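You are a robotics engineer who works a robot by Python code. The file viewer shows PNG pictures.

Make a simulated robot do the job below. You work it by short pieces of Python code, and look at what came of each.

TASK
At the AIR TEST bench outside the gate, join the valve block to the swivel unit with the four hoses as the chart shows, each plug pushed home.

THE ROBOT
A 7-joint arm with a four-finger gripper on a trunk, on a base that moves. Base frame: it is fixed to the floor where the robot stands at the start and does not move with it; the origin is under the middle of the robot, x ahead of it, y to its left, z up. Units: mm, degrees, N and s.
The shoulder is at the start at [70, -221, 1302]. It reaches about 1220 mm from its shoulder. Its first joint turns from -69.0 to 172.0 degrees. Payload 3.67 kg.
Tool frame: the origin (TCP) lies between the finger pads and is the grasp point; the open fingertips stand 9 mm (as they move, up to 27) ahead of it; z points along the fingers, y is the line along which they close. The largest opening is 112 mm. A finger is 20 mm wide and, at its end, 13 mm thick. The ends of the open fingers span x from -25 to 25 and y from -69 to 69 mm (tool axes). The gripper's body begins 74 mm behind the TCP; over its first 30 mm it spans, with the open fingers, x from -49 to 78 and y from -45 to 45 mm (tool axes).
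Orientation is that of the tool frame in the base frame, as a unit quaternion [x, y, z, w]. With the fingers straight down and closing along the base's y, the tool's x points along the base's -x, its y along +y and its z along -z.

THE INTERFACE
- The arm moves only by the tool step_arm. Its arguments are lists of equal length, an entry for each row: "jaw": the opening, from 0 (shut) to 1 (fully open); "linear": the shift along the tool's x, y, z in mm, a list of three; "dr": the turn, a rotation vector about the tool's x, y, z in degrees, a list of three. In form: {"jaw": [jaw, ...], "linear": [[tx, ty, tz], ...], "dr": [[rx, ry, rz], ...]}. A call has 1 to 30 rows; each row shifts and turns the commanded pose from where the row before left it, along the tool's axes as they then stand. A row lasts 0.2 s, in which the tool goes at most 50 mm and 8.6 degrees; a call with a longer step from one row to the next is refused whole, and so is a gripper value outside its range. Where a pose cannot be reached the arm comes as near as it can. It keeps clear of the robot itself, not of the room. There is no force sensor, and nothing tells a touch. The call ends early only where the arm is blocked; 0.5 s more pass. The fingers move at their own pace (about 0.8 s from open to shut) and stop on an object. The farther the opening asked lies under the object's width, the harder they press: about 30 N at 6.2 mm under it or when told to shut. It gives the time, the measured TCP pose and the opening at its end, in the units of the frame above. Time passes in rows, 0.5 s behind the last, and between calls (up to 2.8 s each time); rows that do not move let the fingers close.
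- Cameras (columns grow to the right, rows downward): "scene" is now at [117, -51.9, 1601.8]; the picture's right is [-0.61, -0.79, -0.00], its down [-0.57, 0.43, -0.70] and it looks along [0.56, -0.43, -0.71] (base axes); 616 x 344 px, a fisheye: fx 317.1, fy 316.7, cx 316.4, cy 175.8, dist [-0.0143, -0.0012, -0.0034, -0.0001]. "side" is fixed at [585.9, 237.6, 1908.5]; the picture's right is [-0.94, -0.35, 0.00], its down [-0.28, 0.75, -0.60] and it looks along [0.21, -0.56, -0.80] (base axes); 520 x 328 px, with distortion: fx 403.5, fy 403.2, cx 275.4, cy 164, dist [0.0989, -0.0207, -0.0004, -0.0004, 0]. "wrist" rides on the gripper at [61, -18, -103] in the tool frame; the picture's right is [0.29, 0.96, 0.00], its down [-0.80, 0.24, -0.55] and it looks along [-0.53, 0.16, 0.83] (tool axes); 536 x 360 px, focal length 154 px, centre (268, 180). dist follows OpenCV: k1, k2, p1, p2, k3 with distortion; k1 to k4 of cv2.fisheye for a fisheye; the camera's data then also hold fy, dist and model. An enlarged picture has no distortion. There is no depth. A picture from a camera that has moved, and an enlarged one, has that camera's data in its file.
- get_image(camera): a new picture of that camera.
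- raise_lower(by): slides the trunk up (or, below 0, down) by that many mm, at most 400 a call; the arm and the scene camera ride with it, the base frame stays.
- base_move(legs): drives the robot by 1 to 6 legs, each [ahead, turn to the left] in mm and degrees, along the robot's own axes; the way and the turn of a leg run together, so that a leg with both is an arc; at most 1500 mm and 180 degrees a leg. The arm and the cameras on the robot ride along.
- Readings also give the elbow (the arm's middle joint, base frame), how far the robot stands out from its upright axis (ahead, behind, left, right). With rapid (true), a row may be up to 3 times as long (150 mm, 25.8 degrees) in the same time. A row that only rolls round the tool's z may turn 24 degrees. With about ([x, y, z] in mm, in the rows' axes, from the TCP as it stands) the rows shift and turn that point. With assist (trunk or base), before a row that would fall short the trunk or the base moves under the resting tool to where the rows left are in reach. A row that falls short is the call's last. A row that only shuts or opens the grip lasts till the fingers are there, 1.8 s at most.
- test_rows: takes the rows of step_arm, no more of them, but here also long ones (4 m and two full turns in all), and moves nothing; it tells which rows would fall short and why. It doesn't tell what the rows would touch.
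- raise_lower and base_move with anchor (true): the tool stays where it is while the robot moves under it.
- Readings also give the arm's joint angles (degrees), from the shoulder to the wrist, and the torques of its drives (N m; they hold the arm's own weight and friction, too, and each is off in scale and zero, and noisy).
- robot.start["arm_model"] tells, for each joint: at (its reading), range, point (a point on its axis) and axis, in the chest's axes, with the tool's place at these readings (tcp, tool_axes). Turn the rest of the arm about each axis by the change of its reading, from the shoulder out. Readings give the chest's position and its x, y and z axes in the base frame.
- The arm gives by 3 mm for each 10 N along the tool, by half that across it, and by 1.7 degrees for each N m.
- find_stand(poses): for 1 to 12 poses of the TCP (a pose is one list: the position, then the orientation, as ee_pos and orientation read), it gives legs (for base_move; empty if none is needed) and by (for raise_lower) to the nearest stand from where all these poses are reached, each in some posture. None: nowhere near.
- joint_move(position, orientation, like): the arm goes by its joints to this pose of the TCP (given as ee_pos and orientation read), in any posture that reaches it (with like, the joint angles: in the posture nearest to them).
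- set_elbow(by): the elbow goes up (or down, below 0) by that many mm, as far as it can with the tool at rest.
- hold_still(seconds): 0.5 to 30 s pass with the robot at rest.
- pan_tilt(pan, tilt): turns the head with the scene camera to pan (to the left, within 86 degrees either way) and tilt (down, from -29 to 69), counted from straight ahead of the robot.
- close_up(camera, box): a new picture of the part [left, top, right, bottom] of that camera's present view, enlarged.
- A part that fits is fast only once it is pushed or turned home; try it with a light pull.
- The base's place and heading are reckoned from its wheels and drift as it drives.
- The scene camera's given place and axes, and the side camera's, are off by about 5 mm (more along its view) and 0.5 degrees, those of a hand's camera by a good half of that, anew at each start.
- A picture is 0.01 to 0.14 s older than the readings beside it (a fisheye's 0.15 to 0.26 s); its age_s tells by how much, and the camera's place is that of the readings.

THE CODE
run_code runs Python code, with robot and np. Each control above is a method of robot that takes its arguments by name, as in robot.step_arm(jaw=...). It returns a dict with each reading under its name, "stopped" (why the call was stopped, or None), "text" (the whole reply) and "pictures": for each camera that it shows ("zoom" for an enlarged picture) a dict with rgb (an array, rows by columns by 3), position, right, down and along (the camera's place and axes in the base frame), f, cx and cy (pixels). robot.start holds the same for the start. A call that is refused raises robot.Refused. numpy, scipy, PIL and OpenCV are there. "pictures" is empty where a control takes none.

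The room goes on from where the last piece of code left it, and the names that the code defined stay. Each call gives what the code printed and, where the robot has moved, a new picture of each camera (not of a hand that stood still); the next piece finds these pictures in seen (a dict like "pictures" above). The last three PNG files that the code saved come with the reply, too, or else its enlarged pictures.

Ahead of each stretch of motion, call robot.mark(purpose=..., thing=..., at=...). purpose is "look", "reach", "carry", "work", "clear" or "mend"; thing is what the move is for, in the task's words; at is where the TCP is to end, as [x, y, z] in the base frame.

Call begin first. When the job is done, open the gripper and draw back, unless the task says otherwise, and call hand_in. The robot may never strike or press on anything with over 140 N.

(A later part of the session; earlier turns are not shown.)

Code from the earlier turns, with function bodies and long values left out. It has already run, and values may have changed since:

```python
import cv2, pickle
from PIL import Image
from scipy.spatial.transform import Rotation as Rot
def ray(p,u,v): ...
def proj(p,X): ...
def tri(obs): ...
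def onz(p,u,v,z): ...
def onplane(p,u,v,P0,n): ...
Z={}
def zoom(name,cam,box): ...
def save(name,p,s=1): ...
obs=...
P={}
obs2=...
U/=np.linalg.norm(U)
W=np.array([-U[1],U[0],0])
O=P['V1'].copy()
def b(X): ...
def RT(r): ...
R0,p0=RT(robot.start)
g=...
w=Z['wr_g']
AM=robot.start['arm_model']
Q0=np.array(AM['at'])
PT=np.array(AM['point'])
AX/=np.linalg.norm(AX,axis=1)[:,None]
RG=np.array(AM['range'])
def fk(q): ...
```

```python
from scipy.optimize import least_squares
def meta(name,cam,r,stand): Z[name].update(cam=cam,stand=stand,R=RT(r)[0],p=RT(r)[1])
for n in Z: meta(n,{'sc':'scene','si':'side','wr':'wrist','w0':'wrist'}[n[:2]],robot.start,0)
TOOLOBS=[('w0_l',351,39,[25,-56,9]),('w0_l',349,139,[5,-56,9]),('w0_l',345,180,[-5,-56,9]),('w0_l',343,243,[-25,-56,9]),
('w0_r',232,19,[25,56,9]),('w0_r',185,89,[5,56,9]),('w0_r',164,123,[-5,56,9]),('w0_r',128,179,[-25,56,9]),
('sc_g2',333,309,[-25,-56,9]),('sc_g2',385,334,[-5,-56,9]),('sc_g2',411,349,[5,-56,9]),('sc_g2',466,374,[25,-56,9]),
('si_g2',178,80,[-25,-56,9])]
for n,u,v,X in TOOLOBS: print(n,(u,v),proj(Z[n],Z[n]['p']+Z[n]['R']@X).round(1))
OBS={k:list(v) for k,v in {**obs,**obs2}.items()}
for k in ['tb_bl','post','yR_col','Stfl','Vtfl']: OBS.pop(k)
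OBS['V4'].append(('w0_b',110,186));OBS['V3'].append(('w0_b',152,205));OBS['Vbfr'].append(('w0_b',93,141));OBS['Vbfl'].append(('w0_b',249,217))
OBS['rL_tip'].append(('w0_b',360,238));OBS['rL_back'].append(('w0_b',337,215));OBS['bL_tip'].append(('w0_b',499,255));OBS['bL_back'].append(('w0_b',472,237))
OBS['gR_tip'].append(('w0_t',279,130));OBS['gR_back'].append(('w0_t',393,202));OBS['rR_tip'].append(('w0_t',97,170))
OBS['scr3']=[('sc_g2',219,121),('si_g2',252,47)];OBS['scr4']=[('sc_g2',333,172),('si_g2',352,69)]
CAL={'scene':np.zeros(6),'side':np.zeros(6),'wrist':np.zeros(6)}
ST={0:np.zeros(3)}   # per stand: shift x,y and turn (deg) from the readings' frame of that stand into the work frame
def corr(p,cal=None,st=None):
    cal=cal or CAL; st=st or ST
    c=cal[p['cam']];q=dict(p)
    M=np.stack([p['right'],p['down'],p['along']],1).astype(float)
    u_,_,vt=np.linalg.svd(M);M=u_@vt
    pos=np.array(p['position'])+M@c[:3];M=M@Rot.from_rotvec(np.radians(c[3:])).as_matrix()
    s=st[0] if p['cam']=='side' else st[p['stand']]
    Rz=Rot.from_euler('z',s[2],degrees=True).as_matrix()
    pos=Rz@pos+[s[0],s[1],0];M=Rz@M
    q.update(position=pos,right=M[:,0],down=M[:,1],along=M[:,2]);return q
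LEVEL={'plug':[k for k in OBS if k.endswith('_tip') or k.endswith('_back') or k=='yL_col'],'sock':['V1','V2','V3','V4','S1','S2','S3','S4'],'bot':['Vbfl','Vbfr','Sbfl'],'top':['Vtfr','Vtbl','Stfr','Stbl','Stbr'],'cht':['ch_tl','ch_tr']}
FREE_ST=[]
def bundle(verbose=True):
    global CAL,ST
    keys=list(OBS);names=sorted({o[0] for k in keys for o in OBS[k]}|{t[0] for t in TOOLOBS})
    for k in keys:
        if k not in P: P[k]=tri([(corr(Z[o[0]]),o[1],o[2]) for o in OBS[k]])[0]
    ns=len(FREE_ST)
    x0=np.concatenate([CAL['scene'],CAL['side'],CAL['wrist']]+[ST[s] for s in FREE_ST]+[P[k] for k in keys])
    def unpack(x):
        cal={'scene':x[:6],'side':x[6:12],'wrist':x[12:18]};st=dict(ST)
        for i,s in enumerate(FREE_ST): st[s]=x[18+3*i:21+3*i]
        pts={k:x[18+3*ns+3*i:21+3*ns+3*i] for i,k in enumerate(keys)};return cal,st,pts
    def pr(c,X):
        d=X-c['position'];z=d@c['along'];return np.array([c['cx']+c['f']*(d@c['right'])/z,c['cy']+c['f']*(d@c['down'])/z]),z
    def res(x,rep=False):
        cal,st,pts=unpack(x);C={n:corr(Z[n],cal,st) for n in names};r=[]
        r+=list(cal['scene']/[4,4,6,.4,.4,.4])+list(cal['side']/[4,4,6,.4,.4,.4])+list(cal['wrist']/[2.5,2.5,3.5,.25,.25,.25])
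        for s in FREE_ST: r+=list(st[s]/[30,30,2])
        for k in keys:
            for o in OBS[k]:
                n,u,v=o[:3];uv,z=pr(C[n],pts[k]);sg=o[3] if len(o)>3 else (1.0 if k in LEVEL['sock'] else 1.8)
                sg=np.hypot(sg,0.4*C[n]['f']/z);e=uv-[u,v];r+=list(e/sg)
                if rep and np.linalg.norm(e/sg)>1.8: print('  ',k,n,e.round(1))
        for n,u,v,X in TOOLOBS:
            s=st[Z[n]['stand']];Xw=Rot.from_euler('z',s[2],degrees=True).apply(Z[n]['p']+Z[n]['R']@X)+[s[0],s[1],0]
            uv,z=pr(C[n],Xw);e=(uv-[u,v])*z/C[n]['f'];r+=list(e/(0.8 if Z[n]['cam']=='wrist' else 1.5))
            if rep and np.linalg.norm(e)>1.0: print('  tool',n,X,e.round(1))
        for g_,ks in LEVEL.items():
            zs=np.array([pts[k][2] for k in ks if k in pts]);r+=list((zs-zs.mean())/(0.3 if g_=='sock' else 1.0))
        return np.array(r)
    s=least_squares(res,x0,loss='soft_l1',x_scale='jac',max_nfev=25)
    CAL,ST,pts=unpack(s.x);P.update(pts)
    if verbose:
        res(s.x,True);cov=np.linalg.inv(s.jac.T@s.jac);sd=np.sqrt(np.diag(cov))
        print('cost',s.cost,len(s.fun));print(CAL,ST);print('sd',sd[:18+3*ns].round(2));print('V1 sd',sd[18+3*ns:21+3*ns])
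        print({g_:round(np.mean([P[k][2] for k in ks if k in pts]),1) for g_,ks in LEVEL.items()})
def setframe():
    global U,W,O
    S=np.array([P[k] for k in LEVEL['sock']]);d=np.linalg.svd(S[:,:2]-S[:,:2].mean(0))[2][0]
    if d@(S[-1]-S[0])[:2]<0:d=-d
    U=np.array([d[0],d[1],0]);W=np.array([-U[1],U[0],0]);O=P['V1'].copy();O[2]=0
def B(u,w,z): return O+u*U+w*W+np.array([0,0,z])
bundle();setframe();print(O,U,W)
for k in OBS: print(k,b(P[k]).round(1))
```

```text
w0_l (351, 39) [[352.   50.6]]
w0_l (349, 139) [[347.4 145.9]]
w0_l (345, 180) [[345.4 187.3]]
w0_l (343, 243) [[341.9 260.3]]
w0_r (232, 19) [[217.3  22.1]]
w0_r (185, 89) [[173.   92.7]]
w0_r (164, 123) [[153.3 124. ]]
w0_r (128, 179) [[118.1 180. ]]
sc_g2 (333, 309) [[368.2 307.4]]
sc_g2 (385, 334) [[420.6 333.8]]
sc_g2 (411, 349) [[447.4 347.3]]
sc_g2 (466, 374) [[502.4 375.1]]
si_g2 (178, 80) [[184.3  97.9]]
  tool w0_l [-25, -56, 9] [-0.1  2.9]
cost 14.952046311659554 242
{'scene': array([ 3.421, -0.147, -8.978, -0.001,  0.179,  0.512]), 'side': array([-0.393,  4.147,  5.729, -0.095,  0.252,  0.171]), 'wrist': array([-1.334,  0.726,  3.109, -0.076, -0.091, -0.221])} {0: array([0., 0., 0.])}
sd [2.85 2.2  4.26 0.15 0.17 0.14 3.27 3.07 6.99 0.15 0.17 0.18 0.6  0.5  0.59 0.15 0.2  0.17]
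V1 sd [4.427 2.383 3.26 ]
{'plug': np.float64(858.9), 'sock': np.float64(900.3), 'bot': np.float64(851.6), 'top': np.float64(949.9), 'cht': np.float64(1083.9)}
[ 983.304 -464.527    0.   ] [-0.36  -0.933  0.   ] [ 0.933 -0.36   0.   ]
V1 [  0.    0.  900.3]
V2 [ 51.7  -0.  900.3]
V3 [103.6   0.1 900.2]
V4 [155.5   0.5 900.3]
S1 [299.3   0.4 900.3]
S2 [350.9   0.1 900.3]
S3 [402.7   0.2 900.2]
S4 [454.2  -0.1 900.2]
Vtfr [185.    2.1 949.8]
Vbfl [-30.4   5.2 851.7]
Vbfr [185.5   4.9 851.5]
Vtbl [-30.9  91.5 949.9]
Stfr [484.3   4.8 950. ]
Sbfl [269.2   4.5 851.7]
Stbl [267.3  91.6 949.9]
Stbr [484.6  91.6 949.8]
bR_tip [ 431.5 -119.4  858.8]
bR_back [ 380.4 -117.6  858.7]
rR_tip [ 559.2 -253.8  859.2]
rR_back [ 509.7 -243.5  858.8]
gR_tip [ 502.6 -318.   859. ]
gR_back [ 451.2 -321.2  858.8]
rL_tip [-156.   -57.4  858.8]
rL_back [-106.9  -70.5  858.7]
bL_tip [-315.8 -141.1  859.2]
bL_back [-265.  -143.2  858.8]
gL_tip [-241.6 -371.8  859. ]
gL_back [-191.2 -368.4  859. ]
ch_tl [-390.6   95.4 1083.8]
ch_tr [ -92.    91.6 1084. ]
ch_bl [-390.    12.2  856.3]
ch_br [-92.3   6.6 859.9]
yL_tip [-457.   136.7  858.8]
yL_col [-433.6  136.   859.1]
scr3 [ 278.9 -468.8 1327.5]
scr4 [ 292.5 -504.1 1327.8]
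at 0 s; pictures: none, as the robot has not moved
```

```python
def Rtool(yaw,lean=0,pitch=0):
    # yaw 0: plug tip (tool -x) points along +W; yaw>0 to the left. lean: roll about the plug's axis. pitch>0: tip up
    t=np.cos(np.radians(yaw))*W-np.sin(np.radians(yaw))*U
    x=-t;z=np.array([0,0,-1.]);R=np.stack([x,np.cross(z,x),z],1)
    return R@Rot.from_euler('y',-pitch,degrees=True).as_matrix()@Rot.from_euler('x',lean,degrees=True).as_matrix()
def swivel(pts):
    s,e,w_=pts[1],pts[3],pts[5];n=(w_-s)/np.linalg.norm(w_-s);up=np.array([0,0,1.])-n[2]*n;up/=np.linalg.norm(up);rt=np.cross(n,up)
    d=e-s;return np.degrees(np.arctan2(d@rt,d@up))
def ik(p,R,chest,hd,sw,q0):
    Rc=Rot.from_euler('z',hd,degrees=True).as_matrix();pl=Rc.T@(p-chest);Rl=Rc.T@R
    def f(q):
        R_,t,pts,_=fk(q);return np.concatenate([(t-pl),Rot.from_matrix(R_@Rl.T).as_rotvec()*300,[(swivel(pts)-sw)*0.5]])
    s=least_squares(f,np.clip(q0,RG[:,0]+.1,RG[:,1]-.1),bounds=(RG[:,0],RG[:,1]),max_nfev=40);return s.x,np.linalg.norm(s.fun[:6]),Rc@fk(s.x)[2][3]+chest
print('swivel now',swivel(fk(Q0)[2]))
poses={'V1':(B(0,-38,920),Rtool(0)),'V4':(B(155,-38,920),Rtool(0)),'S4':(B(454,-38,920),Rtool(0)),'bL':(B(-265,-143,879),Rtool(90)),'gL':(B(-191,-368,879),Rtool(90)),'rL':(B(-107,-70,879),Rtool(75)),'rR':(B(510,-243,879),Rtool(-102)),'gR':(B(451,-321,879),Rtool(-87)),'yR':(B(237,110,879),Rtool(-90,8)),'yup':(B(200,0,1500),Rtool(-45))}
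print(Rtool(-90,8)[:,2]@W)
for (cu,cw,hd) in [(-127,-812,-21),(-40,-812,-21)]:
  ch=B(cu,cw,1302);print('stand',ch,hd)
  for sw in [20,55]:
    for k,(p,R) in poses.items():
        q,e,el=ik(p,R,ch,hd,sw,np.array([120,30,-60,90,30,-60,-60.]));print(sw,k,q.round(),round(e,1),b(el).round())
print(robot.find_stand(poses=[list(p)+list(Rot.from_matrix(R).as_quat()) for p,R in poses.values()]))
```

```text
swivel now -12.70483467289441
-0.1391731009600654
stand [ 271.42   -53.802 1302.   ] -21
20 V1 [120.   8.  18.  95. -38. -32.  37.] 0.0 [ 151. -277. 1531.]
20 V4 [122.  18.  12.  96. -39. -32.  25.] 0.0 [ 251. -301. 1533.]
20 S4 [122.  36.   2.  81. -32. -40.  -6.] 0.0 [ 401. -365. 1491.]
20 bL [117. -13.  28.  96. -42. -29. -27.] 0.0 [ -44. -282. 1505.]
20 gL [ 124.  -14.   31.  127.   83.   18. -144.] 0.0 [ -50. -310. 1557.]
20 rL [116.  -1.  22.  95. -42. -30. -26.] 0.0 [  73. -262. 1504.]
20 rR [135.  47. -15. 103. -49. -26. 102.] 0.0 [ 482. -473. 1523.]
20 gR [141.  47. -20. 117. -70. -20. 108.] 0.0 [ 483. -497. 1547.]
20 yR [103.  18.  16.  56. -25. -58.  93.] 0.0 [ 244. -249. 1381.]
20 yup [153.  15.   9.  71. -17. -84.  49.] 0.0 [ 221. -481. 1735.]
55 V1 [106.  28.  48.  95. -77. -55.  57.] 0.0 [ 317. -283. 1408.]
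55 V4 [109.  41.  43.  96. -77. -55.  45.] 0.0 [ 413. -344. 1409.]
55 S4 [111.  57.  37.  81. -71. -58.  14.] 0.0 [ 517. -449. 1384.]
55 bL [101.   6.  52.  96. -80. -53.  -7.] 0.0 [ 115. -227. 1384.]
55 gL [ 105.    9.   49.  127.   78.   50. -153.] 0.0 [ 151. -236. 1413.]
55 rL [102.  19.  49.  95. -80. -53.  -7.] 0.0 [ 240. -248. 1383.]
55 rR [140.  73.   5. 103. -84. -52. 120.] 0.0 [ 591. -616. 1394.]
55 gR [158.  75. -15. 117. -93. -50. 116.] 0.0 [ 598. -661. 1408.]
55 yR [ 94.  31.  51.  56. -62. -70. 107.] 0.0 [ 337. -281. 1309.]
55 yup [144.  32.  42.  71. -46. -95.  66.] 0.0 [ 349. -452. 1653.]
stand [ 240.11  -134.972 1302.   ] -21
20 V1 [119.   1.  22.  93. -37. -34.  42.] 0.0 [ 178. -270. 1524.]
20 V4 [121.  12.  15.  96. -39. -32.  32.] 0.0 [ 283. -286. 1534.]
20 S4 [123.  32.   4.  88. -34. -36.   3.] 0.0 [ 451. -348. 1510.]
20 bL [116. -20.  31.  88. -37. -34. -27.] 0.0 [ -16. -295. 1484.]
20 gL [ 125.  -21.   36.  120.  103.   19. -156.] 0.0 [ -26. -333. 1551.]
20 rL [115.  -7.  25.  90. -38. -32. -24.] 0.0 [  98. -263. 1491.]
20 rR [134.  43. -11. 111. -59. -22. 119.] 0.0 [ 537. -443. 1537.]
20 gR [137.  42. -13. 123. -86. -19. 132.] 0.0 [ 536. -456. 1555.]
20 yR [104.  13.  17.  59. -25. -57.  99.] 0.0 [ 286. -239. 1390.]
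20 yup [153.  12.  15.  72. -17. -84.  56.] 0.0 [ 278. -475. 1739.]
55 V1 [105.  21.  50.  93. -75. -56.  62.] 0.0 [ 340. -256. 1404.]
55 V4 [107.  34.  46.  96. -77. -55.  53.] 0.0 [ 449. -308. 1410.]
55 S4 [111.  53.  38.  88. -73. -57.  24.] 0.0 [ 584. -425. 1396.]
55 bL [100.  -3.  54.  88. -76. -55.  -7.] 0.0 [ 124. -228. 1371.]
55 gL [ 104.    0.   52.  120.   84.   50. -153.] 0.0 [ 152. -233. 1410.]
55 rL [101.  11.  51.  90. -77. -54.  -4.] 0.0 [ 254. -231. 1375.]
55 rR [133.  70.  11. 111. -89. -51. 132.] 0.0 [ 667. -583. 1403.]
55 gR [143.  72.   0. 123. -99. -50. 130.] 0.0 [ 674. -613. 1412.]
55 yR [ 94.  26.  51.  59. -62. -69. 113.] 0.0 [ 386. -263. 1314.]
55 yup [142.  29.  48.  72. -46. -95.  74.] 0.0 [ 405. -430. 1655.]
{'stopped': None, 'text': 'legs: [[0.0, -14.0], [309.2, 0.0], [0.0, 14.0]]\nby: 0.0', 'legs': [[0.0, -14.0], [309.2, 0.0], [0.0, 14.0]], 'by': 0.0, 'pictures': {}}
at 0 s; pictures: scene, wrist, side
```

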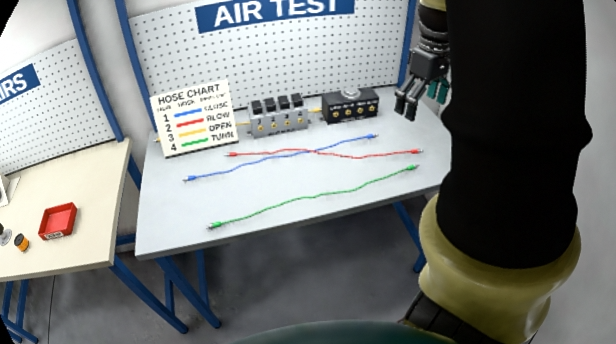

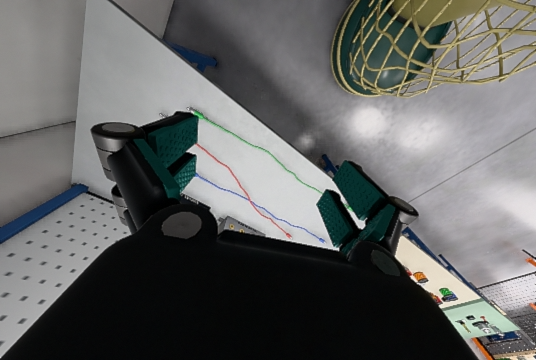

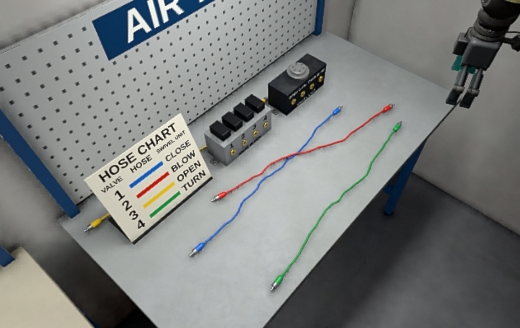

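```python
robot.mark(purpose='reach',thing='AIR TEST bench',at=[439,-757,1241])
r=robot.base_move(legs=[[262,-21]]);print(r['text'])
r=robot.pan_tilt(pan=-14,tilt=42);print(r['text'])
last=r
```

```text
t: 2.5
ee_pos: [443.3, -757.4, 1241.7]
orientation: [0.179, 0.984, -0.001, 0.0]
finger_gap: 112.0
joint angles: [161.5, 3.7, -51.2, 123.0, 17.6, -43.8, -63.2]
joint torques: [24.28, -20.35, -4.01, -9.53, 0.25, 0.18, 0.06]
elbow: [391.3, -403.8, 1787.5]
trunk travel left (down, up): [-750.0, 90.0]
robot x, y, heading: [251.0, -43.9, -20.6]
stands out: [491.0, 280.0, 300.0, 675.0]
chest position: [251.9, -47.3, 1301.2]
chest axes: [[0.9369, -0.3497, 0.0004], [0.3497, 0.9369, 0.0], [-0.0003, 0.0001, 1.0]]
head pan, tilt: [-37.4, 45.5]
t: 3.7
ee_pos: [443.3, -756.7, 1240.0]
orientation: [0.179, 0.984, 0.0, 0.0]
finger_gap: 112.0
joint angles: [161.5, 3.7, -51.2, 123.0, 17.6, -43.8, -63.2]
joint torques: [24.89, -20.54, -5.2, -10.02, 0.2, -0.03, 0.03]
elbow: [392.4, -402.7, 1785.0]
trunk travel left (down, up): [-750.0, 90.0]
robot x, y, heading: [250.9, -43.9, -20.6]
stands out: [491.0, 280.0, 300.0, 676.0]
chest position: [252.4, -48.9, 1303.0]
chest axes: [[0.9368, -0.3499, -0.0001], [0.3499, 0.9368, 0.0005], [-0.0001, -0.0005, 1.0]]
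head pan, tilt: [-13.9, 42.1]
at 4 s; pictures: scene, wrist, side
```

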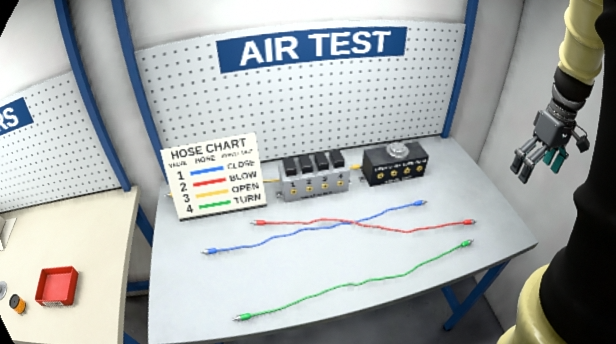

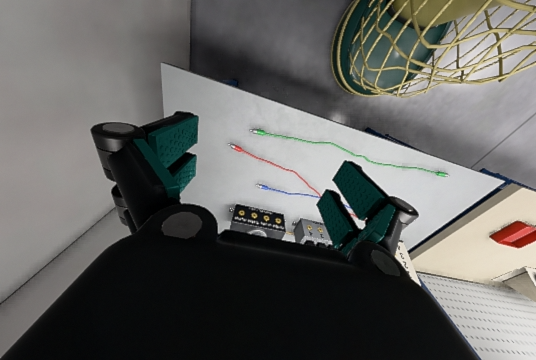

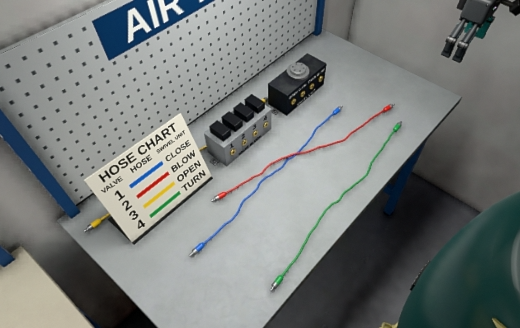

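```python
from scipy import ndimage as ndi
STAND=1;ST[1]=np.zeros(3);FREE_ST=[0]
CUR={k:dict(v) for k,v in seen.items()}
def upd():
    global CUR
    CUR={}
    for c in ['scene','wrist','side']:
        q=dict(robot.get_image(camera=c)['pictures'][c]);q.update(cam=c,stand=STAND);CUR[c]=q
def zat(name,cam,X,half):
    uv=proj(corr(CUR[cam]),X);c=(uv.min(0)+uv.max(0))/2;h=(uv.max(0)-uv.min(0))/2+half
    H_,W_=CUR[cam]['rgb'].shape[:2]
    box=[max(0,c[0]-h[0]),max(0,c[1]-h[1]),min(W_,c[0]+h[0]),min(H_,c[1]+h[1])]
    r=robot.close_up(camera=cam,box=[int(round(x)) for x in box]);Z[name]=r['pictures']['zoom'];meta(name,cam,last,STAND);return Z[name]
def findhole(p,X,rad=14):
    c=corr(p);uv=proj(c,X)[0];s=c['f']/((X-c['position'])@c['along'])
    im=p['rgb'].astype(float);y=(im[...,0]+im[...,1])/2-im[...,2]
    x0,y0=int(uv[0]),int(uv[1]);R_=int(rad*s*1.6)
    H_,W_=y.shape
    if not(0<=x0<W_ and 0<=y0<H_): return None
    a,b_=max(0,y0-R_),max(0,x0-R_);sub=y[a:y0+R_,b_:x0+R_];th=max(12,0.45*np.percentile(sub,95))
    m=sub>th;holes=ndi.binary_fill_holes(m)&~m;l,n=ndi.label(holes)
    if n==0: return None
    ar=ndi.sum(holes,l,range(1,n+1));i=np.argmax(ar)+1
    if ar[i-1]<8*s*s: return None
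    cy,cx=ndi.center_of_mass(l==i);return cx+b_,cy+a,ar[i-1]/s/s
upd()
zat('s1_v','scene',[P['V1'],P['V4']],14);zat('s1_s','scene',[P['S1'],P['S4']],14);zat('w1_s','wrist',[P['S1'],P['S4'],P['V3'],P['rR_tip'],P['gR_tip']],14)
for n in ['s1_v','s1_s','w1_s','sc_valve','sc_sw','si_valve','si_sw']:
    for k in LEVEL['sock']:
        h=findhole(Z[n],P[k])
        if h: print(n,k,np.round(h,1),proj(corr(Z[n]),P[k]).round(1))
```

```text
s1_v V1 [122.5 330.6  48.5] [[138.7 335.2]]
s1_v V2 [237.6 309.7  47.2] [[253.9 315. ]]
s1_v V3 [350.6 289.   47.1] [[367.5 294.8]]
s1_v V4 [461.5 268.7  46.1] [[478.7 274.6]]
s1_s S1 [131.9 329.5  45.6] [[151.3 337.1]]
s1_s S2 [235.5 310.6  44.5] [[255.5 319.3]]
s1_s S3 [337.4 291.9  43.7] [[358.1 301.2]]
s1_s S4 [437.5 273.9  43.3] [[458.9 284. ]]
w1_s V3 [397.  321.5   9.9] [[395.9 320.8]]
w1_s V4 [367.  315.5   9.7] [[365.9 314.4]]
w1_s S1 [279.9 296.8  20.2] [[278.6 295. ]]
w1_s S2 [246.4 289.2  26.2] [[245.8 287.5]]
w1_s S3 [212.4 282.1  23.4] [[211.8 280. ]]
w1_s S4 [177.8 274.5  26.9] [[177.2 272.1]]
sc_valve V1 [182.  416.3  56.7] [[182.8 416.3]]
sc_valve V2 [282.4 398.1  56.9] [[283.  398.2]]
sc_valve V3 [381.1 380.2  55. ] [[381.9 380.1]]
sc_valve V4 [478.1 362.8  54.6] [[478.7 362.2]]
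sc_sw S1 [217.1 391.8  54.1] [[218.3 391.1]]
sc_sw S2 [308.  375.3  53.3] [[308.9 375.2]]
sc_sw S3 [397.4 359.   53. ] [[398.3 359. ]]
sc_sw S4 [485.3 343.2  51.5] [[486.  343.5]]
si_valve V1 [232.5 247.7  27. ] [[233.1 247.6]]
si_valve V2 [278.1 209.8  25.3] [[278.4 209.9]]
si_valve V3 [321.9 173.2  25.6] [[322.1 173.2]]
si_valve V4 [364.1 138.1  25.1] [[364.  137.8]]
si_valve S1 [474.   46.6  19.2] [[474.   46.2]]
si_valve S2 [511.4  15.4  21.4] [[511.3  15.5]]
si_sw S1 [241.9 238.3  22.8] [[241.7 238.1]]
si_sw S2 [287.  200.8  22. ] [[287.  200.8]]
si_sw S3 [330.8 164.2  22.1] [[330.7 164.4]]
si_sw S4 [373.1 129.   22.3] [[373.2 129.4]]
at 4 s; pictures: 034_zoom.png, 035_zoom.png, 036_zoom.png
```

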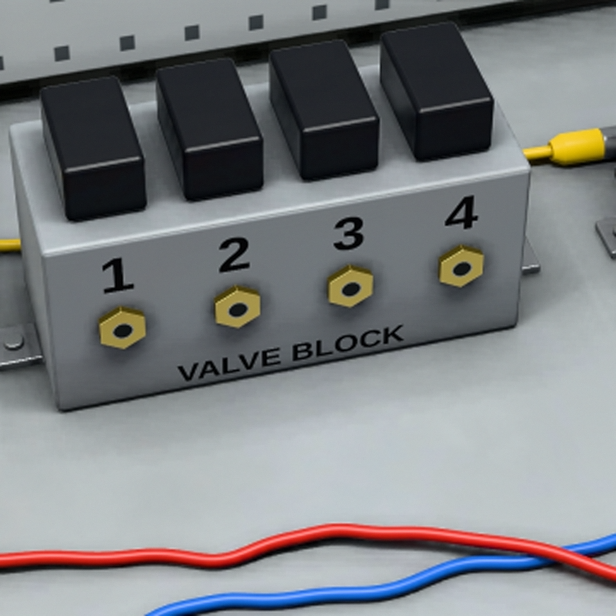

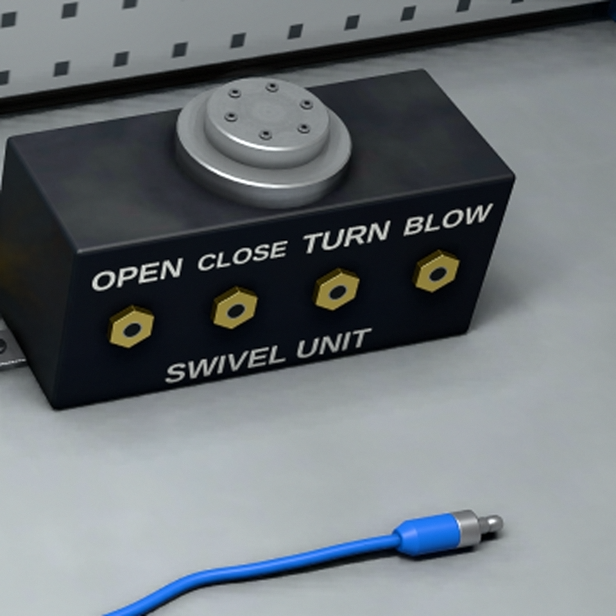

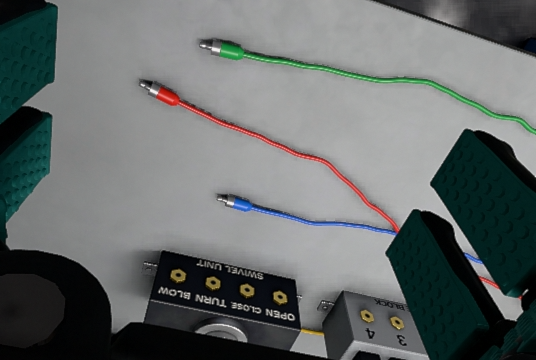

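```python
zat('s1_R','scene',[P['bR_back'],P['rR_tip'],P['gR_back']],8);zat('s1_L','scene',[P['bL_tip'],P['rL_back'],P['gL_back']],8);zat('s1_y','scene',[B(240,110,860)],30)
for n,ks in [('s1_R',['bR','rR','gR']),('s1_L',['bL','rL','gL']),('w1_s',['bR','rR','gR'])]:
    for k in ks: print(n,k,proj(corr(Z[n]),[P[k+'_tip'],P[k+'_back']]).round().tolist())
```

```text
s1_R bR [[146.0, 130.0], [54.0, 145.0]]
s1_R rR [[527.0, 281.0], [423.0, 285.0]]
s1_R gR [[510.0, 414.0], [415.0, 444.0]]
s1_L bL [[162.0, 196.0], [251.0, 182.0]]
s1_L rL [[423.0, 37.0], [501.0, 38.0]]
s1_L gL [[302.0, 563.0], [406.0, 530.0]]
w1_s bR [[216.0, 195.0], [251.0, 205.0]]
w1_s rR [[139.0, 78.0], [179.0, 98.0]]
w1_s gR [[200.0, 39.0], [245.0, 50.0]]
at 4 s; pictures: 037_zoom.png, 038_zoom.png, 039_zoom.png
```

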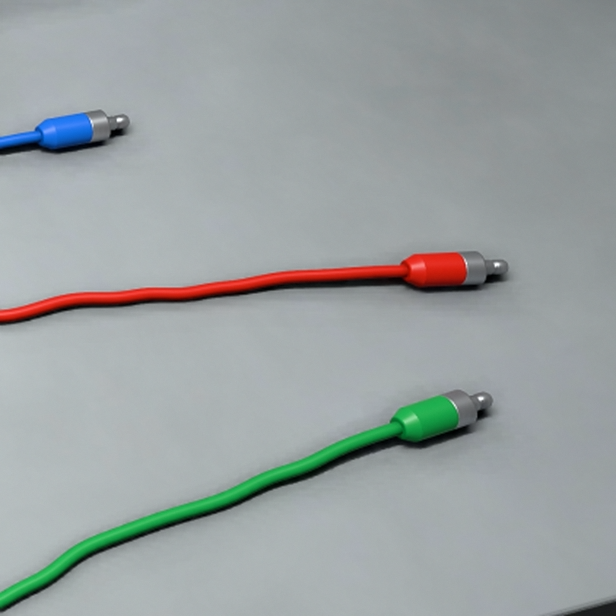

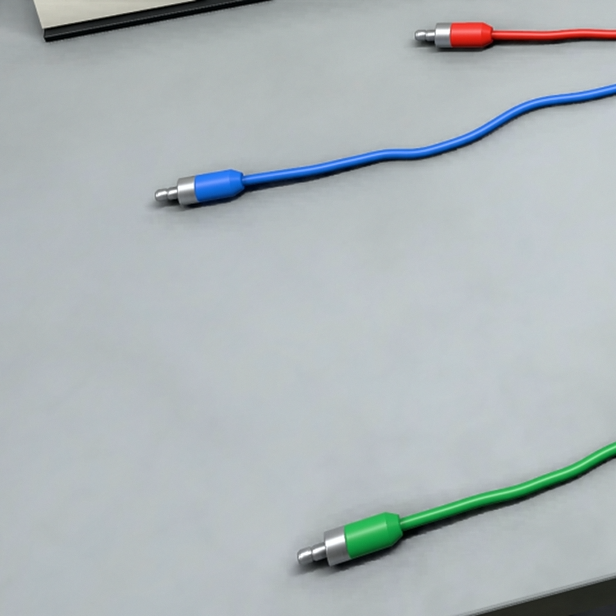

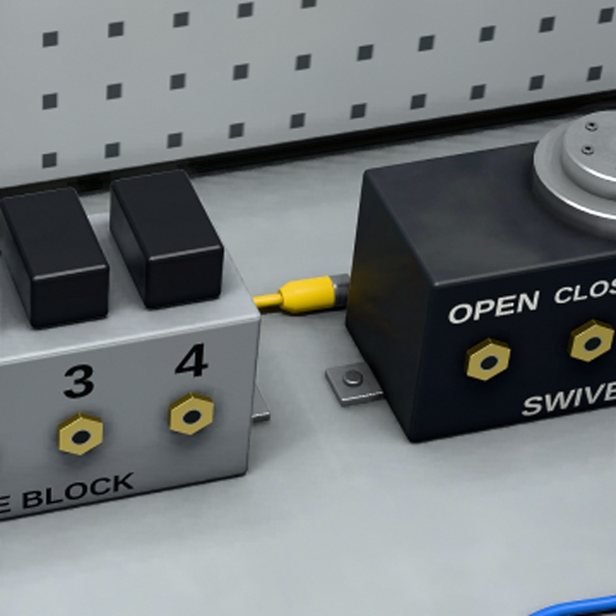

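```python
for k in LEVEL['sock']:
    OBS[k]=[]
    for n in ['s1_v','s1_s','w1_s','sc_valve','sc_sw','si_valve','si_sw','w0_b']:
        if n=='si_valve' and k[0]=='S': continue
        if n=='w0_b' and k not in('V4',): continue
        h=findhole(Z[n],P[k])
        if h: OBS[k].append((n,h[0],h[1],0.5))
new={'bR_tip':[('s1_R',129,121),('w1_s',217,197)],'bR_back':[('s1_R',39,135),('w1_s',251,207)],'rR_tip':[('s1_R',508,267),('w1_s',140,82)],'rR_back':[('s1_R',406,271),('w1_s',178,101)],
'gR_tip':[('s1_R',492,399),('w1_s',200,43)],'gR_back':[('s1_R',397,427),('w1_s',244,53)],'bL_tip':[('s1_L',155,195)],'bL_back':[('s1_L',243,181)],'rL_tip':[('s1_L',415,36)],'rL_back':[('s1_L',492,35)],'gL_tip':[('s1_L',298,557)],'gL_back':[('s1_L',400,525)],
'Vtfr':[('s1_v',529,166)],'Vbfl':[('s1_v',60,411)],'Vbfr':[('s1_v',517,327)],'Vtbl':[('s1_v',10,126)],'Stfr':[('s1_s',516,177)],'Sbfl':[('s1_s',55,409)],'Stbl':[('s1_s',6,138)],'Stbr':[('s1_s',424,69)]}
for k in new: OBS[k]+=new[k]
from scipy.sparse import lil_matrix
SH={}
def shot(p): return (p['cam'],tuple(np.round(p['position'],1)),tuple(np.round(p['along'],4)))
def corr(p,cal=None,st=None,sh=None):
    cal=cal or CAL; st=st or ST; sh=SH if sh is None else sh
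    c=cal[p['cam']]+sh.get(shot(p),0);q=dict(p)
    M=np.stack([p['right'],p['down'],p['along']],1).astype(float)
    u_,_,vt=np.linalg.svd(M);M=u_@vt
    pos=np.array(p['position'])+M@c[:3];M=M@cv2.Rodrigues(np.radians(c[3:]))[0]
    s=st[0] if p['cam']=='side' else st[p['stand']]
    Rz=cv2.Rodrigues(np.array([0,0,np.radians(s[2])]))[0]
    pos=Rz@pos+[s[0],s[1],0];M=Rz@M
    q.update(position=pos,right=M[:,0],down=M[:,1],along=M[:,2]);return q
def bundle(verbose=True):
    global CAL,ST,SH
    keys=list(OBS);names=sorted({o[0] for k in keys for o in OBS[k]}|{t[0] for t in TOOLOBS})
    shots=sorted({shot(Z[n]) for n in names if Z[n]['cam']!='side'})
    for k in keys:
        if k not in P: P[k]=tri([(corr(Z[o[0]]),o[1],o[2]) for o in OBS[k]])[0]
    ns=len(FREE_ST);i1=18+3*ns;i2=i1+6*len(shots)
    x=np.concatenate([CAL['scene'],CAL['side'],CAL['wrist']]+[ST[s] for s in FREE_ST]+[SH.get(s,np.zeros(6)) for s in shots]+[P[k] for k in keys])
    def unpack(x):
        cal={'scene':x[:6],'side':x[6:12],'wrist':x[12:18]};st=dict(ST)
        for i,s in enumerate(FREE_ST): st[s]=x[18+3*i:21+3*i]
        return cal,st,{s:x[i1+6*i:i1+6*i+6] for i,s in enumerate(shots)},x[i2:].reshape(-1,3)
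    ob=[(j,names.index(o[0]),o[1],o[2],o[3] if len(o)>3 else 1.8) for j,k in enumerate(keys) for o in OBS[k]];ob=np.array(ob);oj=ob[:,0].astype(int);on=ob[:,1].astype(int)
    intr=np.array([[Z[n]['f'],Z[n]['cx'],Z[n]['cy']] for n in names])
    def cams(cal,st,sh):
        C=[corr(Z[n],cal,st,sh) for n in names];return np.array([c['position'] for c in C]),np.array([[c['right'],c['down'],c['along']] for c in C])
    cache={}
    def res(x,rep=False):
        cal,st,sh,pts=unpack(x);key=x[:i2].tobytes()
        if cache.get('k')!=key:
            cache['k']=key;cache['c']=cams(cal,st,sh);tr=[]
            for n,u,v,X in TOOLOBS:
                c=corr(Z[n],cal,{s:np.zeros(3) for s in st} if Z[n]['cam']!='side' else {0:np.zeros(3)},{} if Z[n]['cam']=='wrist' else sh);Xw=Z[n]['p']+Z[n]['R']@X
                z=(Xw-c['position'])@c['along'];e=(proj(c,Xw)[0]-[u,v])*z/c['f'];tr+=list(e/(0.8 if Z[n]['cam']=='wrist' else 1.5))
            cache['t']=tr
        cp,cM=cache['c']
        d=np.einsum('nij,nj->ni',cM[on],pts[oj]-cp[on]);uv=intr[on,1:]+intr[on,:1]*d[:,:2]/d[:,2:]
        e=(uv-ob[:,2:4])/np.hypot(ob[:,4:5],0.15*intr[on,:1]/d[:,2:])
        if rep:
            for i in np.where(np.linalg.norm(e,axis=1)>2)[0]: print('  ',keys[oj[i]],names[on[i]],(uv[i]-ob[i,2:4]).round(1))
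            print('tool',np.round(cache['t'],1))
        r=[cal['scene']/[4,4,6,.4,.4,.4],cal['side']/[4,4,6,.4,.4,.4],cal['wrist']/[2.5,2.5,3.5,.25,.25,.25],e.ravel(),cache['t']]+[st[s]/[30,30,2] for s in FREE_ST]+[sh[s]/[.7,.7,.7,.07,.07,.07] for s in shots]
        for g_,ks in LEVEL.items():
            zs=np.array([pts[keys.index(k),2] for k in ks if k in keys]);r.append((zs-zs.mean())/(0.15 if g_=='sock' else 1.0))
        return np.concatenate(r)
    for it in range(6):
        r0=res(x);J=np.zeros((len(r0),len(x)))
        for i in range(len(x)-1,-1,-1):
            xx=x.copy();xx[i]+=1e-4;J[:,i]=(res(xx)-r0)/1e-4
        w_=1/np.sqrt(np.sqrt(1+(r0/1.5)**2));Jw=J*w_[:,None];dx=np.linalg.solve(Jw.T@Jw,-Jw.T@(r0*w_));x=x+dx
        if np.abs(dx).max()<0.02: break
    CAL,ST,SH,pts=unpack(x);P.update({k:pts[i].copy() for i,k in enumerate(keys)})
    if verbose:
        r0=res(x,True);sd=np.sqrt(np.diag(np.linalg.inv(Jw.T@Jw)))
        print('chi2',r0@r0,len(r0)-len(x));print(CAL,ST);print('sd',sd[:i1].round(2));print('V1 sd',sd[i2:i2+3])
        for s in shots: print(s[0],SH[s].round(2))
        print({g_:round(float(np.mean([P[k][2] for k in ks if k in keys])),1) for g_,ks in LEVEL.items()})
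bundle();setframe();print(O,U,W)
for k in OBS: print(k,b(P[k]).round(1))
```

```text
Vtfr si_valve [-0.7 -4.7]
tool [ 0.6 -0.2 -0.2 -0.5  0.3 -0.1 -0.2  3.5 -0.2 -0.5 -0.1  0.2 -0.1 -0.4 -0.4 -0.   0.1 -0.1 -0.1  0.  -0.  -0.4 -0.3  0.   0.3  0.1]
chi2 63.72295827589757 194
{'scene': array([  1.912,   0.882, -13.043,  -0.027,   0.25 ,   0.523]), 'side': array([-2.699,  4.981,  1.086, -0.127,  0.258,  0.11 ]), 'wrist': array([-1.335,  0.734,  3.073, -0.098, -0.08 , -0.248])} {0: array([-0.515, -4.745,  0.433]), 1: array([0., 0., 0.])}
sd [2.19 1.69 2.63 0.13 0.14 0.12 2.9  2.25 4.29 0.11 0.13 0.15 0.49 0.46 0.57 0.14 0.15 0.13 1.73 1.89 0.1 ]
V1 sd [2.664 1.963 2.217]
scene [-0.21 -0.18  0.13  0.   -0.05 -0.02]
scene [ 0.27  0.21 -0.23 -0.    0.06  0.04]
wrist [-0.03 -0.2  -0.35  0.02 -0.01  0.  ]
wrist [ 0.07  0.33  0.25 -0.02  0.01 -0.01]
{'plug': 856.6, 'sock': 898.0, 'bot': 849.1, 'top': 947.6, 'cht': 1082.7}
[ 989.205 -460.513    0.   ] [-0.352 -0.936  0.   ] [ 0.936 -0.352  0.   ]
V1 [  0.   0. 898.]
V2 [ 52.1  -0.1 898. ]
V3 [104.2  -0.1 898. ]
V4 [156.3  -0.1 898. ]
S1 [300.7  -0.1 898. ]
S2 [352.9  -0.1 898. ]
S3 [405.1   0.  898. ]
S4 [457.1  -0.1 898. ]
Vtfr [186.8   4.  947.6]
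Vbfl [-30.3   5.1 849.2]
Vbfr [187.2   4.4 849. ]
Vtbl [-30.7  91.8 947.7]
Stfr [487.5   4.5 947.7]
Sbfl [270.9   4.7 849.1]
Stbl [268.9  92.1 947.7]
Stbr [487.8  92.2 947.5]
bR_tip [ 434.  -120.8  856.5]
bR_back [ 383.1 -118.4  856.4]
rR_tip [ 562.5 -255.6  857. ]
rR_back [ 513.3 -245.   856.3]
gR_tip [ 505.6 -320.1  856.9]
gR_back [ 454.  -323.   856.5]
rL_tip [-156.3  -58.1  856.5]
rL_back [-107.2  -70.7  856.4]
bL_tip [-317.  -141.6  856.8]
bL_back [-266.1 -144.1  856.5]
gL_tip [-242.5 -373.2  856.7]
gL_back [-192.3 -370.1  856.8]
ch_tl [-392.1   95.9 1082.6]
ch_tr [ -92.1   91.9 1082.7]
ch_bl [-391.6   11.9  854. ]
ch_br [-92.3   6.4 857.6]
yL_tip [-458.9  137.1  856.5]
yL_col [-435.3  136.5  856.8]
scr3 [ 280.8 -471.  1327.7]
scr4 [ 294.4 -506.4 1327.9]
at 4 s; pictures: none, as the robot has not moved
```

```python
from scipy.interpolate import PchipInterpolator
from scipy.spatial.transform import Slerp
CR,CP=RT(last);JAW=1.0
def yaw_of(d): return float(np.degrees(np.arctan2(-(d@U),d@W)))
def plan(wps,vmax=42,wmax=8.0,vend=None,acc=3,smooth=0.18):
    # wps: list of (position, R). Rounded path through them, eased in and out; gives poses, one for each row
    ps=[CP]+[np.array(w[0],float) for w in wps];Rs=[CR]+[w[1] for w in wps]
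    seg=[max(np.linalg.norm(ps[i+1]-ps[i])/vmax,np.degrees(Rot.from_matrix(Rs[i].T@Rs[i+1]).magnitude())/wmax,1e-3) for i in range(len(wps))]
    t=np.concatenate([[0],np.cumsum(seg)]);N=600;tt=np.linspace(0,t[-1],N)
    pp=PchipInterpolator(t,np.array(ps))(tt) if len(ps)>2 else ps[0]+np.outer(tt/t[-1],ps[1]-ps[0])
    rr=Slerp(t,Rot.from_matrix(np.array(Rs)))(np.clip(tt,0,t[-1]))
    ds=np.maximum(np.linalg.norm(np.diff(pp,axis=0),axis=1)/vmax,np.degrees((rr[:-1].inv()*rr[1:]).magnitude())/wmax)+1e-9
    s=np.concatenate([[0],np.cumsum(ds)]);L=s[-1]
    n=1
    while True:
        v=np.array([min(1,(i+.6)/acc,(n-i-.4)/acc) for i in range(n)])
        if v.sum()>=L: break
        n+=1
    sk=np.cumsum(v)/v.sum()*L;tk=np.clip(np.interp(sk,s,tt),0,t[-1])
    pk=np.stack([np.interp(tk,tt,pp[:,i]) for i in range(3)],1);Rk=Slerp(t,Rot.from_matrix(np.array(Rs)))(tk).as_matrix()
    return list(zip(pk,Rk))
def rows(poses,p=None,R=None):
    p=CP if p is None else p;R=CR if R is None else R;lin=[];dr=[]
    for pk,Rk in poses:
        lin.append([float(x) for x in R.T@(pk-p)]);dr.append([float(x) for x in np.degrees(Rot.from_matrix(R.T@Rk).as_rotvec())]);p,R=pk,Rk
    return lin,dr
LOG=[]
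def run(poses,jaw=None,quiet=False):
    global CP,CR,JAW,last
    jaws=[JAW]*len(poses) if jaw is None else ([jaw]*len(poses) if np.isscalar(jaw) else list(jaw))
    for i in range(0,len(poses),30):
        ch=poses[i:i+30];lin,dr=rows(ch)
        last=robot.step_arm(jaw=[float(j) for j in jaws[i:i+30]],linear=lin,dr=dr);JAW=jaws[i:i+30][-1]
        CP,CR=ch[-1];R,p=RT(last);LOG.append((CP,CR,p,R,last['joint angles'],last['joint torques']))
        if last['stopped'] or np.linalg.norm(p-CP)>12:
            print('STOPPED/OFF',last['text']);CP,CR=p,R;return False
    if not quiet: rep()
    return True
def rep():
    R,p=RT(last);print('t',last['t'],'tcp(b)',b(p).round(1),'err',(b(p)-b(CP)).round(1),'rot err',np.degrees(Rot.from_matrix(CR.T@R).as_rotvec()).round(2),'gap',last['finger_gap'],'q',last['joint angles'],'tq',last['joint torques'],'elbow',b(last['elbow']).round(),'chest z',last['chest position'][2])
def test(poses):
    lin,dr=rows(poses[:30]);print(len(poses),robot.test_rows(jaw=[JAW]*len(lin),linear=lin,dr=dr)['text'])
TIPX=-46.;OPEN=0.36
def grasp_pose(tip,back,z,tipx=TIPX,lean=0):
    d=tip-back;d[2]=0;d/=np.linalg.norm(d);R=Rtool(yaw_of(d),lean);ax=tip+d*tipx;ax[2]=z;return ax,R
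pg,Rg=grasp_pose(P['bR_tip'],P['bR_back'],877);ph=pg+[0,0,45]
ps=plan([(ph+[0,0,60]-20*W,Rg),(ph,Rg)]);test(ps)
robot.mark(purpose='reach',thing='blue hose, right plug',at=pg.tolist())
run(ps,jaw=np.maximum(OPEN,np.linspace(1,-0.2,len(ps))));print(last['text'])
```

```text
16 every row is in reach
t 7.5 tcp(b) [ 387.5 -120.1  923.6] err [-0.6 -1.4  1.6] rot err [ 0.    0.   -0.01] gap 40.3 q [112.9, -4.3, -40.0, 95.6, 62.5, -43.7, 24.0] tq [52.79, -3.77, -14.42, -4.86, 0.22, 0.19, -0.04] elbow [  77. -274. 1480.] chest z 1302.8
t: 7.5
ee_pos: [740.4, -780.9, 923.6]
orientation: [0.835, 0.55, 0.0, 0.0]
finger_gap: 40.3
joint angles: [112.9, -4.3, -40.0, 95.6, 62.5, -43.7, 24.0]
joint torques: [52.79, -3.77, -14.42, -4.86, 0.22, 0.19, -0.04]
elbow: [705.7, -436.6, 1480.5]
joints allow a turn about the tool's z of: [150.0, -290.0]
trunk travel left (down, up): [-750.0, 90.0]
robot x, y, heading: [250.9, -43.9, -20.6]
stands out: [776.0, 280.0, 300.0, 583.0]
chest position: [251.9, -47.9, 1302.8]
chest axes: [[0.9368, -0.3498, -0.0002], [0.3498, 0.9368, 0.0004], [0.0001, -0.0004, 1.0]]
head pan, tilt: [-13.9, 42.1]
at 8 s; pictures: scene, wrist, side
```

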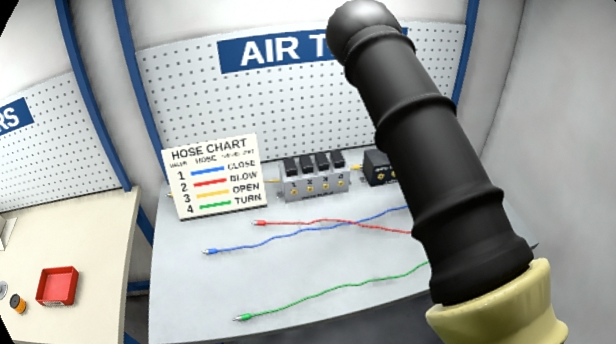

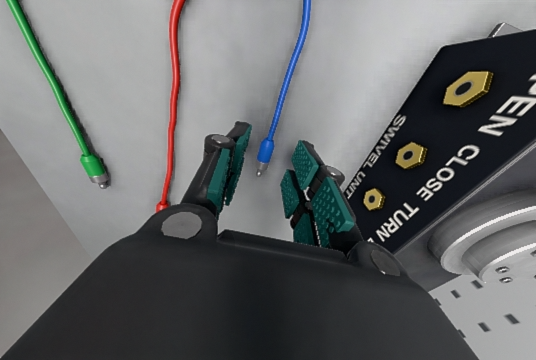

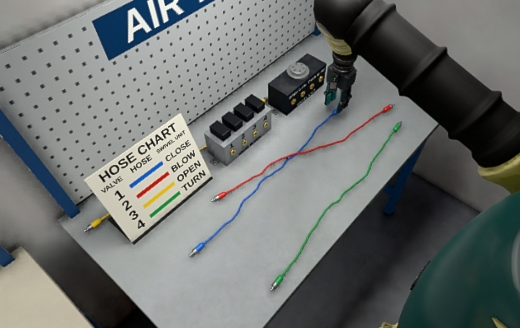

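```python
upd()
zat('w2_p','wrist',[P['bR_tip'],P['bR_back']],22);zat('w2_s','wrist',[P['S1'],P['S3']],25);zat('si2','side',[CP,P['bR_tip']],20)
for k in ['S1','S2','S3']: print(k,findhole(Z['w2_s'],P[k]),proj(corr(Z['w2_s']),P[k]))
print(proj(corr(Z['w2_p']),[P['bR_tip'],P['bR_back']]))
```

```text
S1 (np.float64(370.2002085505735), np.float64(50.85818561001043), np.float64(92.82140048305304)) [[376.504  56.801]]
S2 (np.float64(243.9727463312369), np.float64(203.12368972746333), np.float64(73.11935405313736)) [[250.793 205.561]]
S3 (np.float64(161.29151291512915), np.float64(302.76014760147604), np.float64(60.368238477548054)) [[167.912 303.781]]
[[239.769 260.805]
 [294.076  97.469]]
at 8 s; pictures: 046_zoom.png, 047_zoom.png, 048_zoom.png
```

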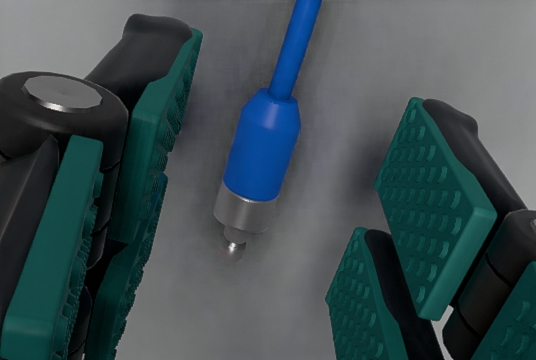

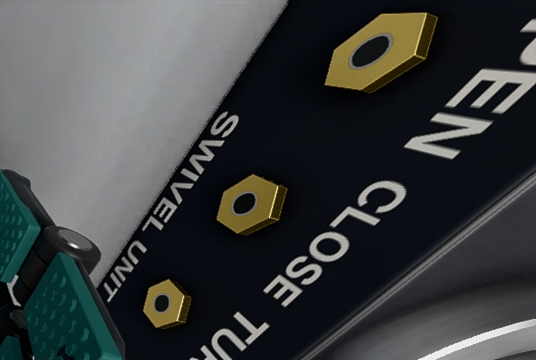

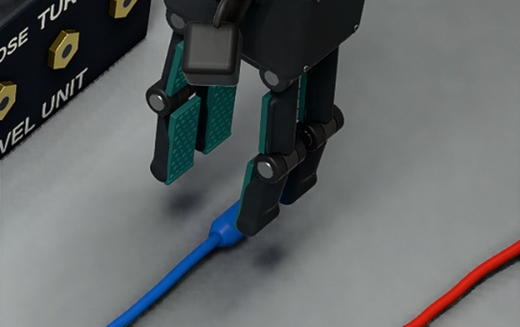

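```python
for k in ['S1','S2','S3']:
    h=findhole(Z['w2_s'],P[k]);OBS[k].append(('w2_s',h[0],h[1],0.7))
OBS['bR_tip'].append(('w2_p',230,258,2.5));OBS['bR_back'].append(('w2_p',277,98,2.5));OBS['bR_back'].append(('si2',216,238,2.0))
bundle();setframe();print(O,U,W)
PROF=[(0,0.3),(1.2,2.7),(3.7,3.7),(13.5,3.7),(13.5,8),(23,8),(23,8.3),(43,8.3),(50.5,5)]
def circ(tip,d,s,r,n=40):
    a=np.cross(d,[0,0,1.]);a/=np.linalg.norm(a);c=np.cross(d,a);th=np.linspace(0,2*np.pi,n,endpoint=False)
    return tip-d*s+r*(np.outer(np.cos(th),a)+np.outer(np.sin(th),c))
def overlay(name,plugs=(),pts=(),s=2,cam=None,out=None,crop=None):
    p=Z[name];c=cam or corr(p);im=cv2.resize(np.ascontiguousarray(p['rgb']).astype(np.uint8),None,fx=s,fy=s,interpolation=cv2.INTER_CUBIC)
    for tip,d in plugs:
        for grp in [PROF[:4],PROF[4:6],PROF[6:]]:
            uv=np.concatenate([proj(c,circ(tip,d,s_,r_)) for s_,r_ in grp]);h=cv2.convexHull((((uv+.5)*s-.5)*16).astype(np.int32))
            cv2.polylines(im,[h],True,(255,0,255),1,cv2.LINE_AA,4)
    for X in pts:
        uv=(proj(c,X)[0]+.5)*s-.5;cv2.drawMarker(im,(int(round(uv[0])),int(round(uv[1]))),(255,255,0),cv2.MARKER_CROSS,9,1)
    if out is not False: Image.fromarray(im).save((out or 'ov_'+name)+'.png')
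    return im
def unit(v): return np.array(v)/np.linalg.norm(v)
pl=[(P[k+'_tip'],unit(P[k+'_tip']-P[k+'_back'])) for k in ['bR','rR','gR']]
overlay('w2_p',pl[:1]);overlay('s1_R',pl)
R,p=RT(last);overlay('si2',pl[:1],[p+R@[x,y,26.5] for x in(-25,-5,5,25) for y in (-20.15,20.15)])
print(b(P['bR_tip']),b(P['bR_back']),b(P['S2']))
c=corr(Z['w2_p'],sh={})
for uv,x in [((202,33),25),((414,98),25),((375,187),5),((358,228),-5),((325,299),-25)]: print(uv,(R.T@(onplane(c,*uv,p+R@[0,0,26.5],R[:,2])-p)).round(1))
```

```text
Vtfr si_valve [-0.7 -4.8]
tool [ 0.5 -0.2 -0.2 -0.5  0.2 -0.1 -0.3  3.5 -0.4 -0.5 -0.4  0.2 -0.3 -0.4 -0.6 -0.   0.1 -0.2 -0.  -0.   0.  -0.4 -0.2  0.  -0.1 -0.1]
chi2 71.60933650991925 206
{'scene': array([  2.455,  -0.018, -11.49 ,  -0.122,   0.292,   0.495]), 'side': array([-2.104,  4.101,  5.294, -0.176,  0.358,  0.039]), 'wrist': array([-1.534,  0.911,  3.007, -0.016,  0.049, -0.235])} {0: array([-0.529, -4.517,  0.404]), 1: array([0., 0., 0.])}
sd [2.14 1.59 2.14 0.1  0.13 0.11 2.75 2.15 3.29 0.1  0.12 0.13 0.45 0.38 0.55 0.09 0.12 0.13 1.68 1.79 0.1 ]
V1 sd [1.506 1.239 1.091]
scene [-0.25 -0.4   0.26  0.02 -0.06 -0.03]
scene [ 0.33  0.4  -0.37 -0.03  0.08  0.04]
wrist [ 0.08 -0.18 -0.53  0.01 -0.   -0.  ]
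wrist [ 0.28  0.09  0.2   0.    0.03 -0.02]
wrist [ 0.46  0.22  0.09 -0.01  0.    0.01]
{'plug': 858.6, 'sock': 899.8, 'bot': 851.0, 'top': 949.0, 'cht': 1083.4}
[ 984.941 -460.105    0.   ] [-0.352 -0.936  0.   ] [ 0.936 -0.352  0.   ]
[ 432.148 -119.424  858.125] [ 381.884 -117.673  858.319] [351.175  -0.036 899.773]
(202, 33) [ 24.2 -23.4  26.5]
(414, 98) [24.4 18.2 26.5]
(375, 187) [ 4.7 18.2 26.5]
(358, 228) [-5.4 18.3 26.5]
(325, 299) [-25.2  17.8  26.5]
at 8 s; pictures: ov_w2_p.png, ov_s1_R.png, ov_si2.png
```

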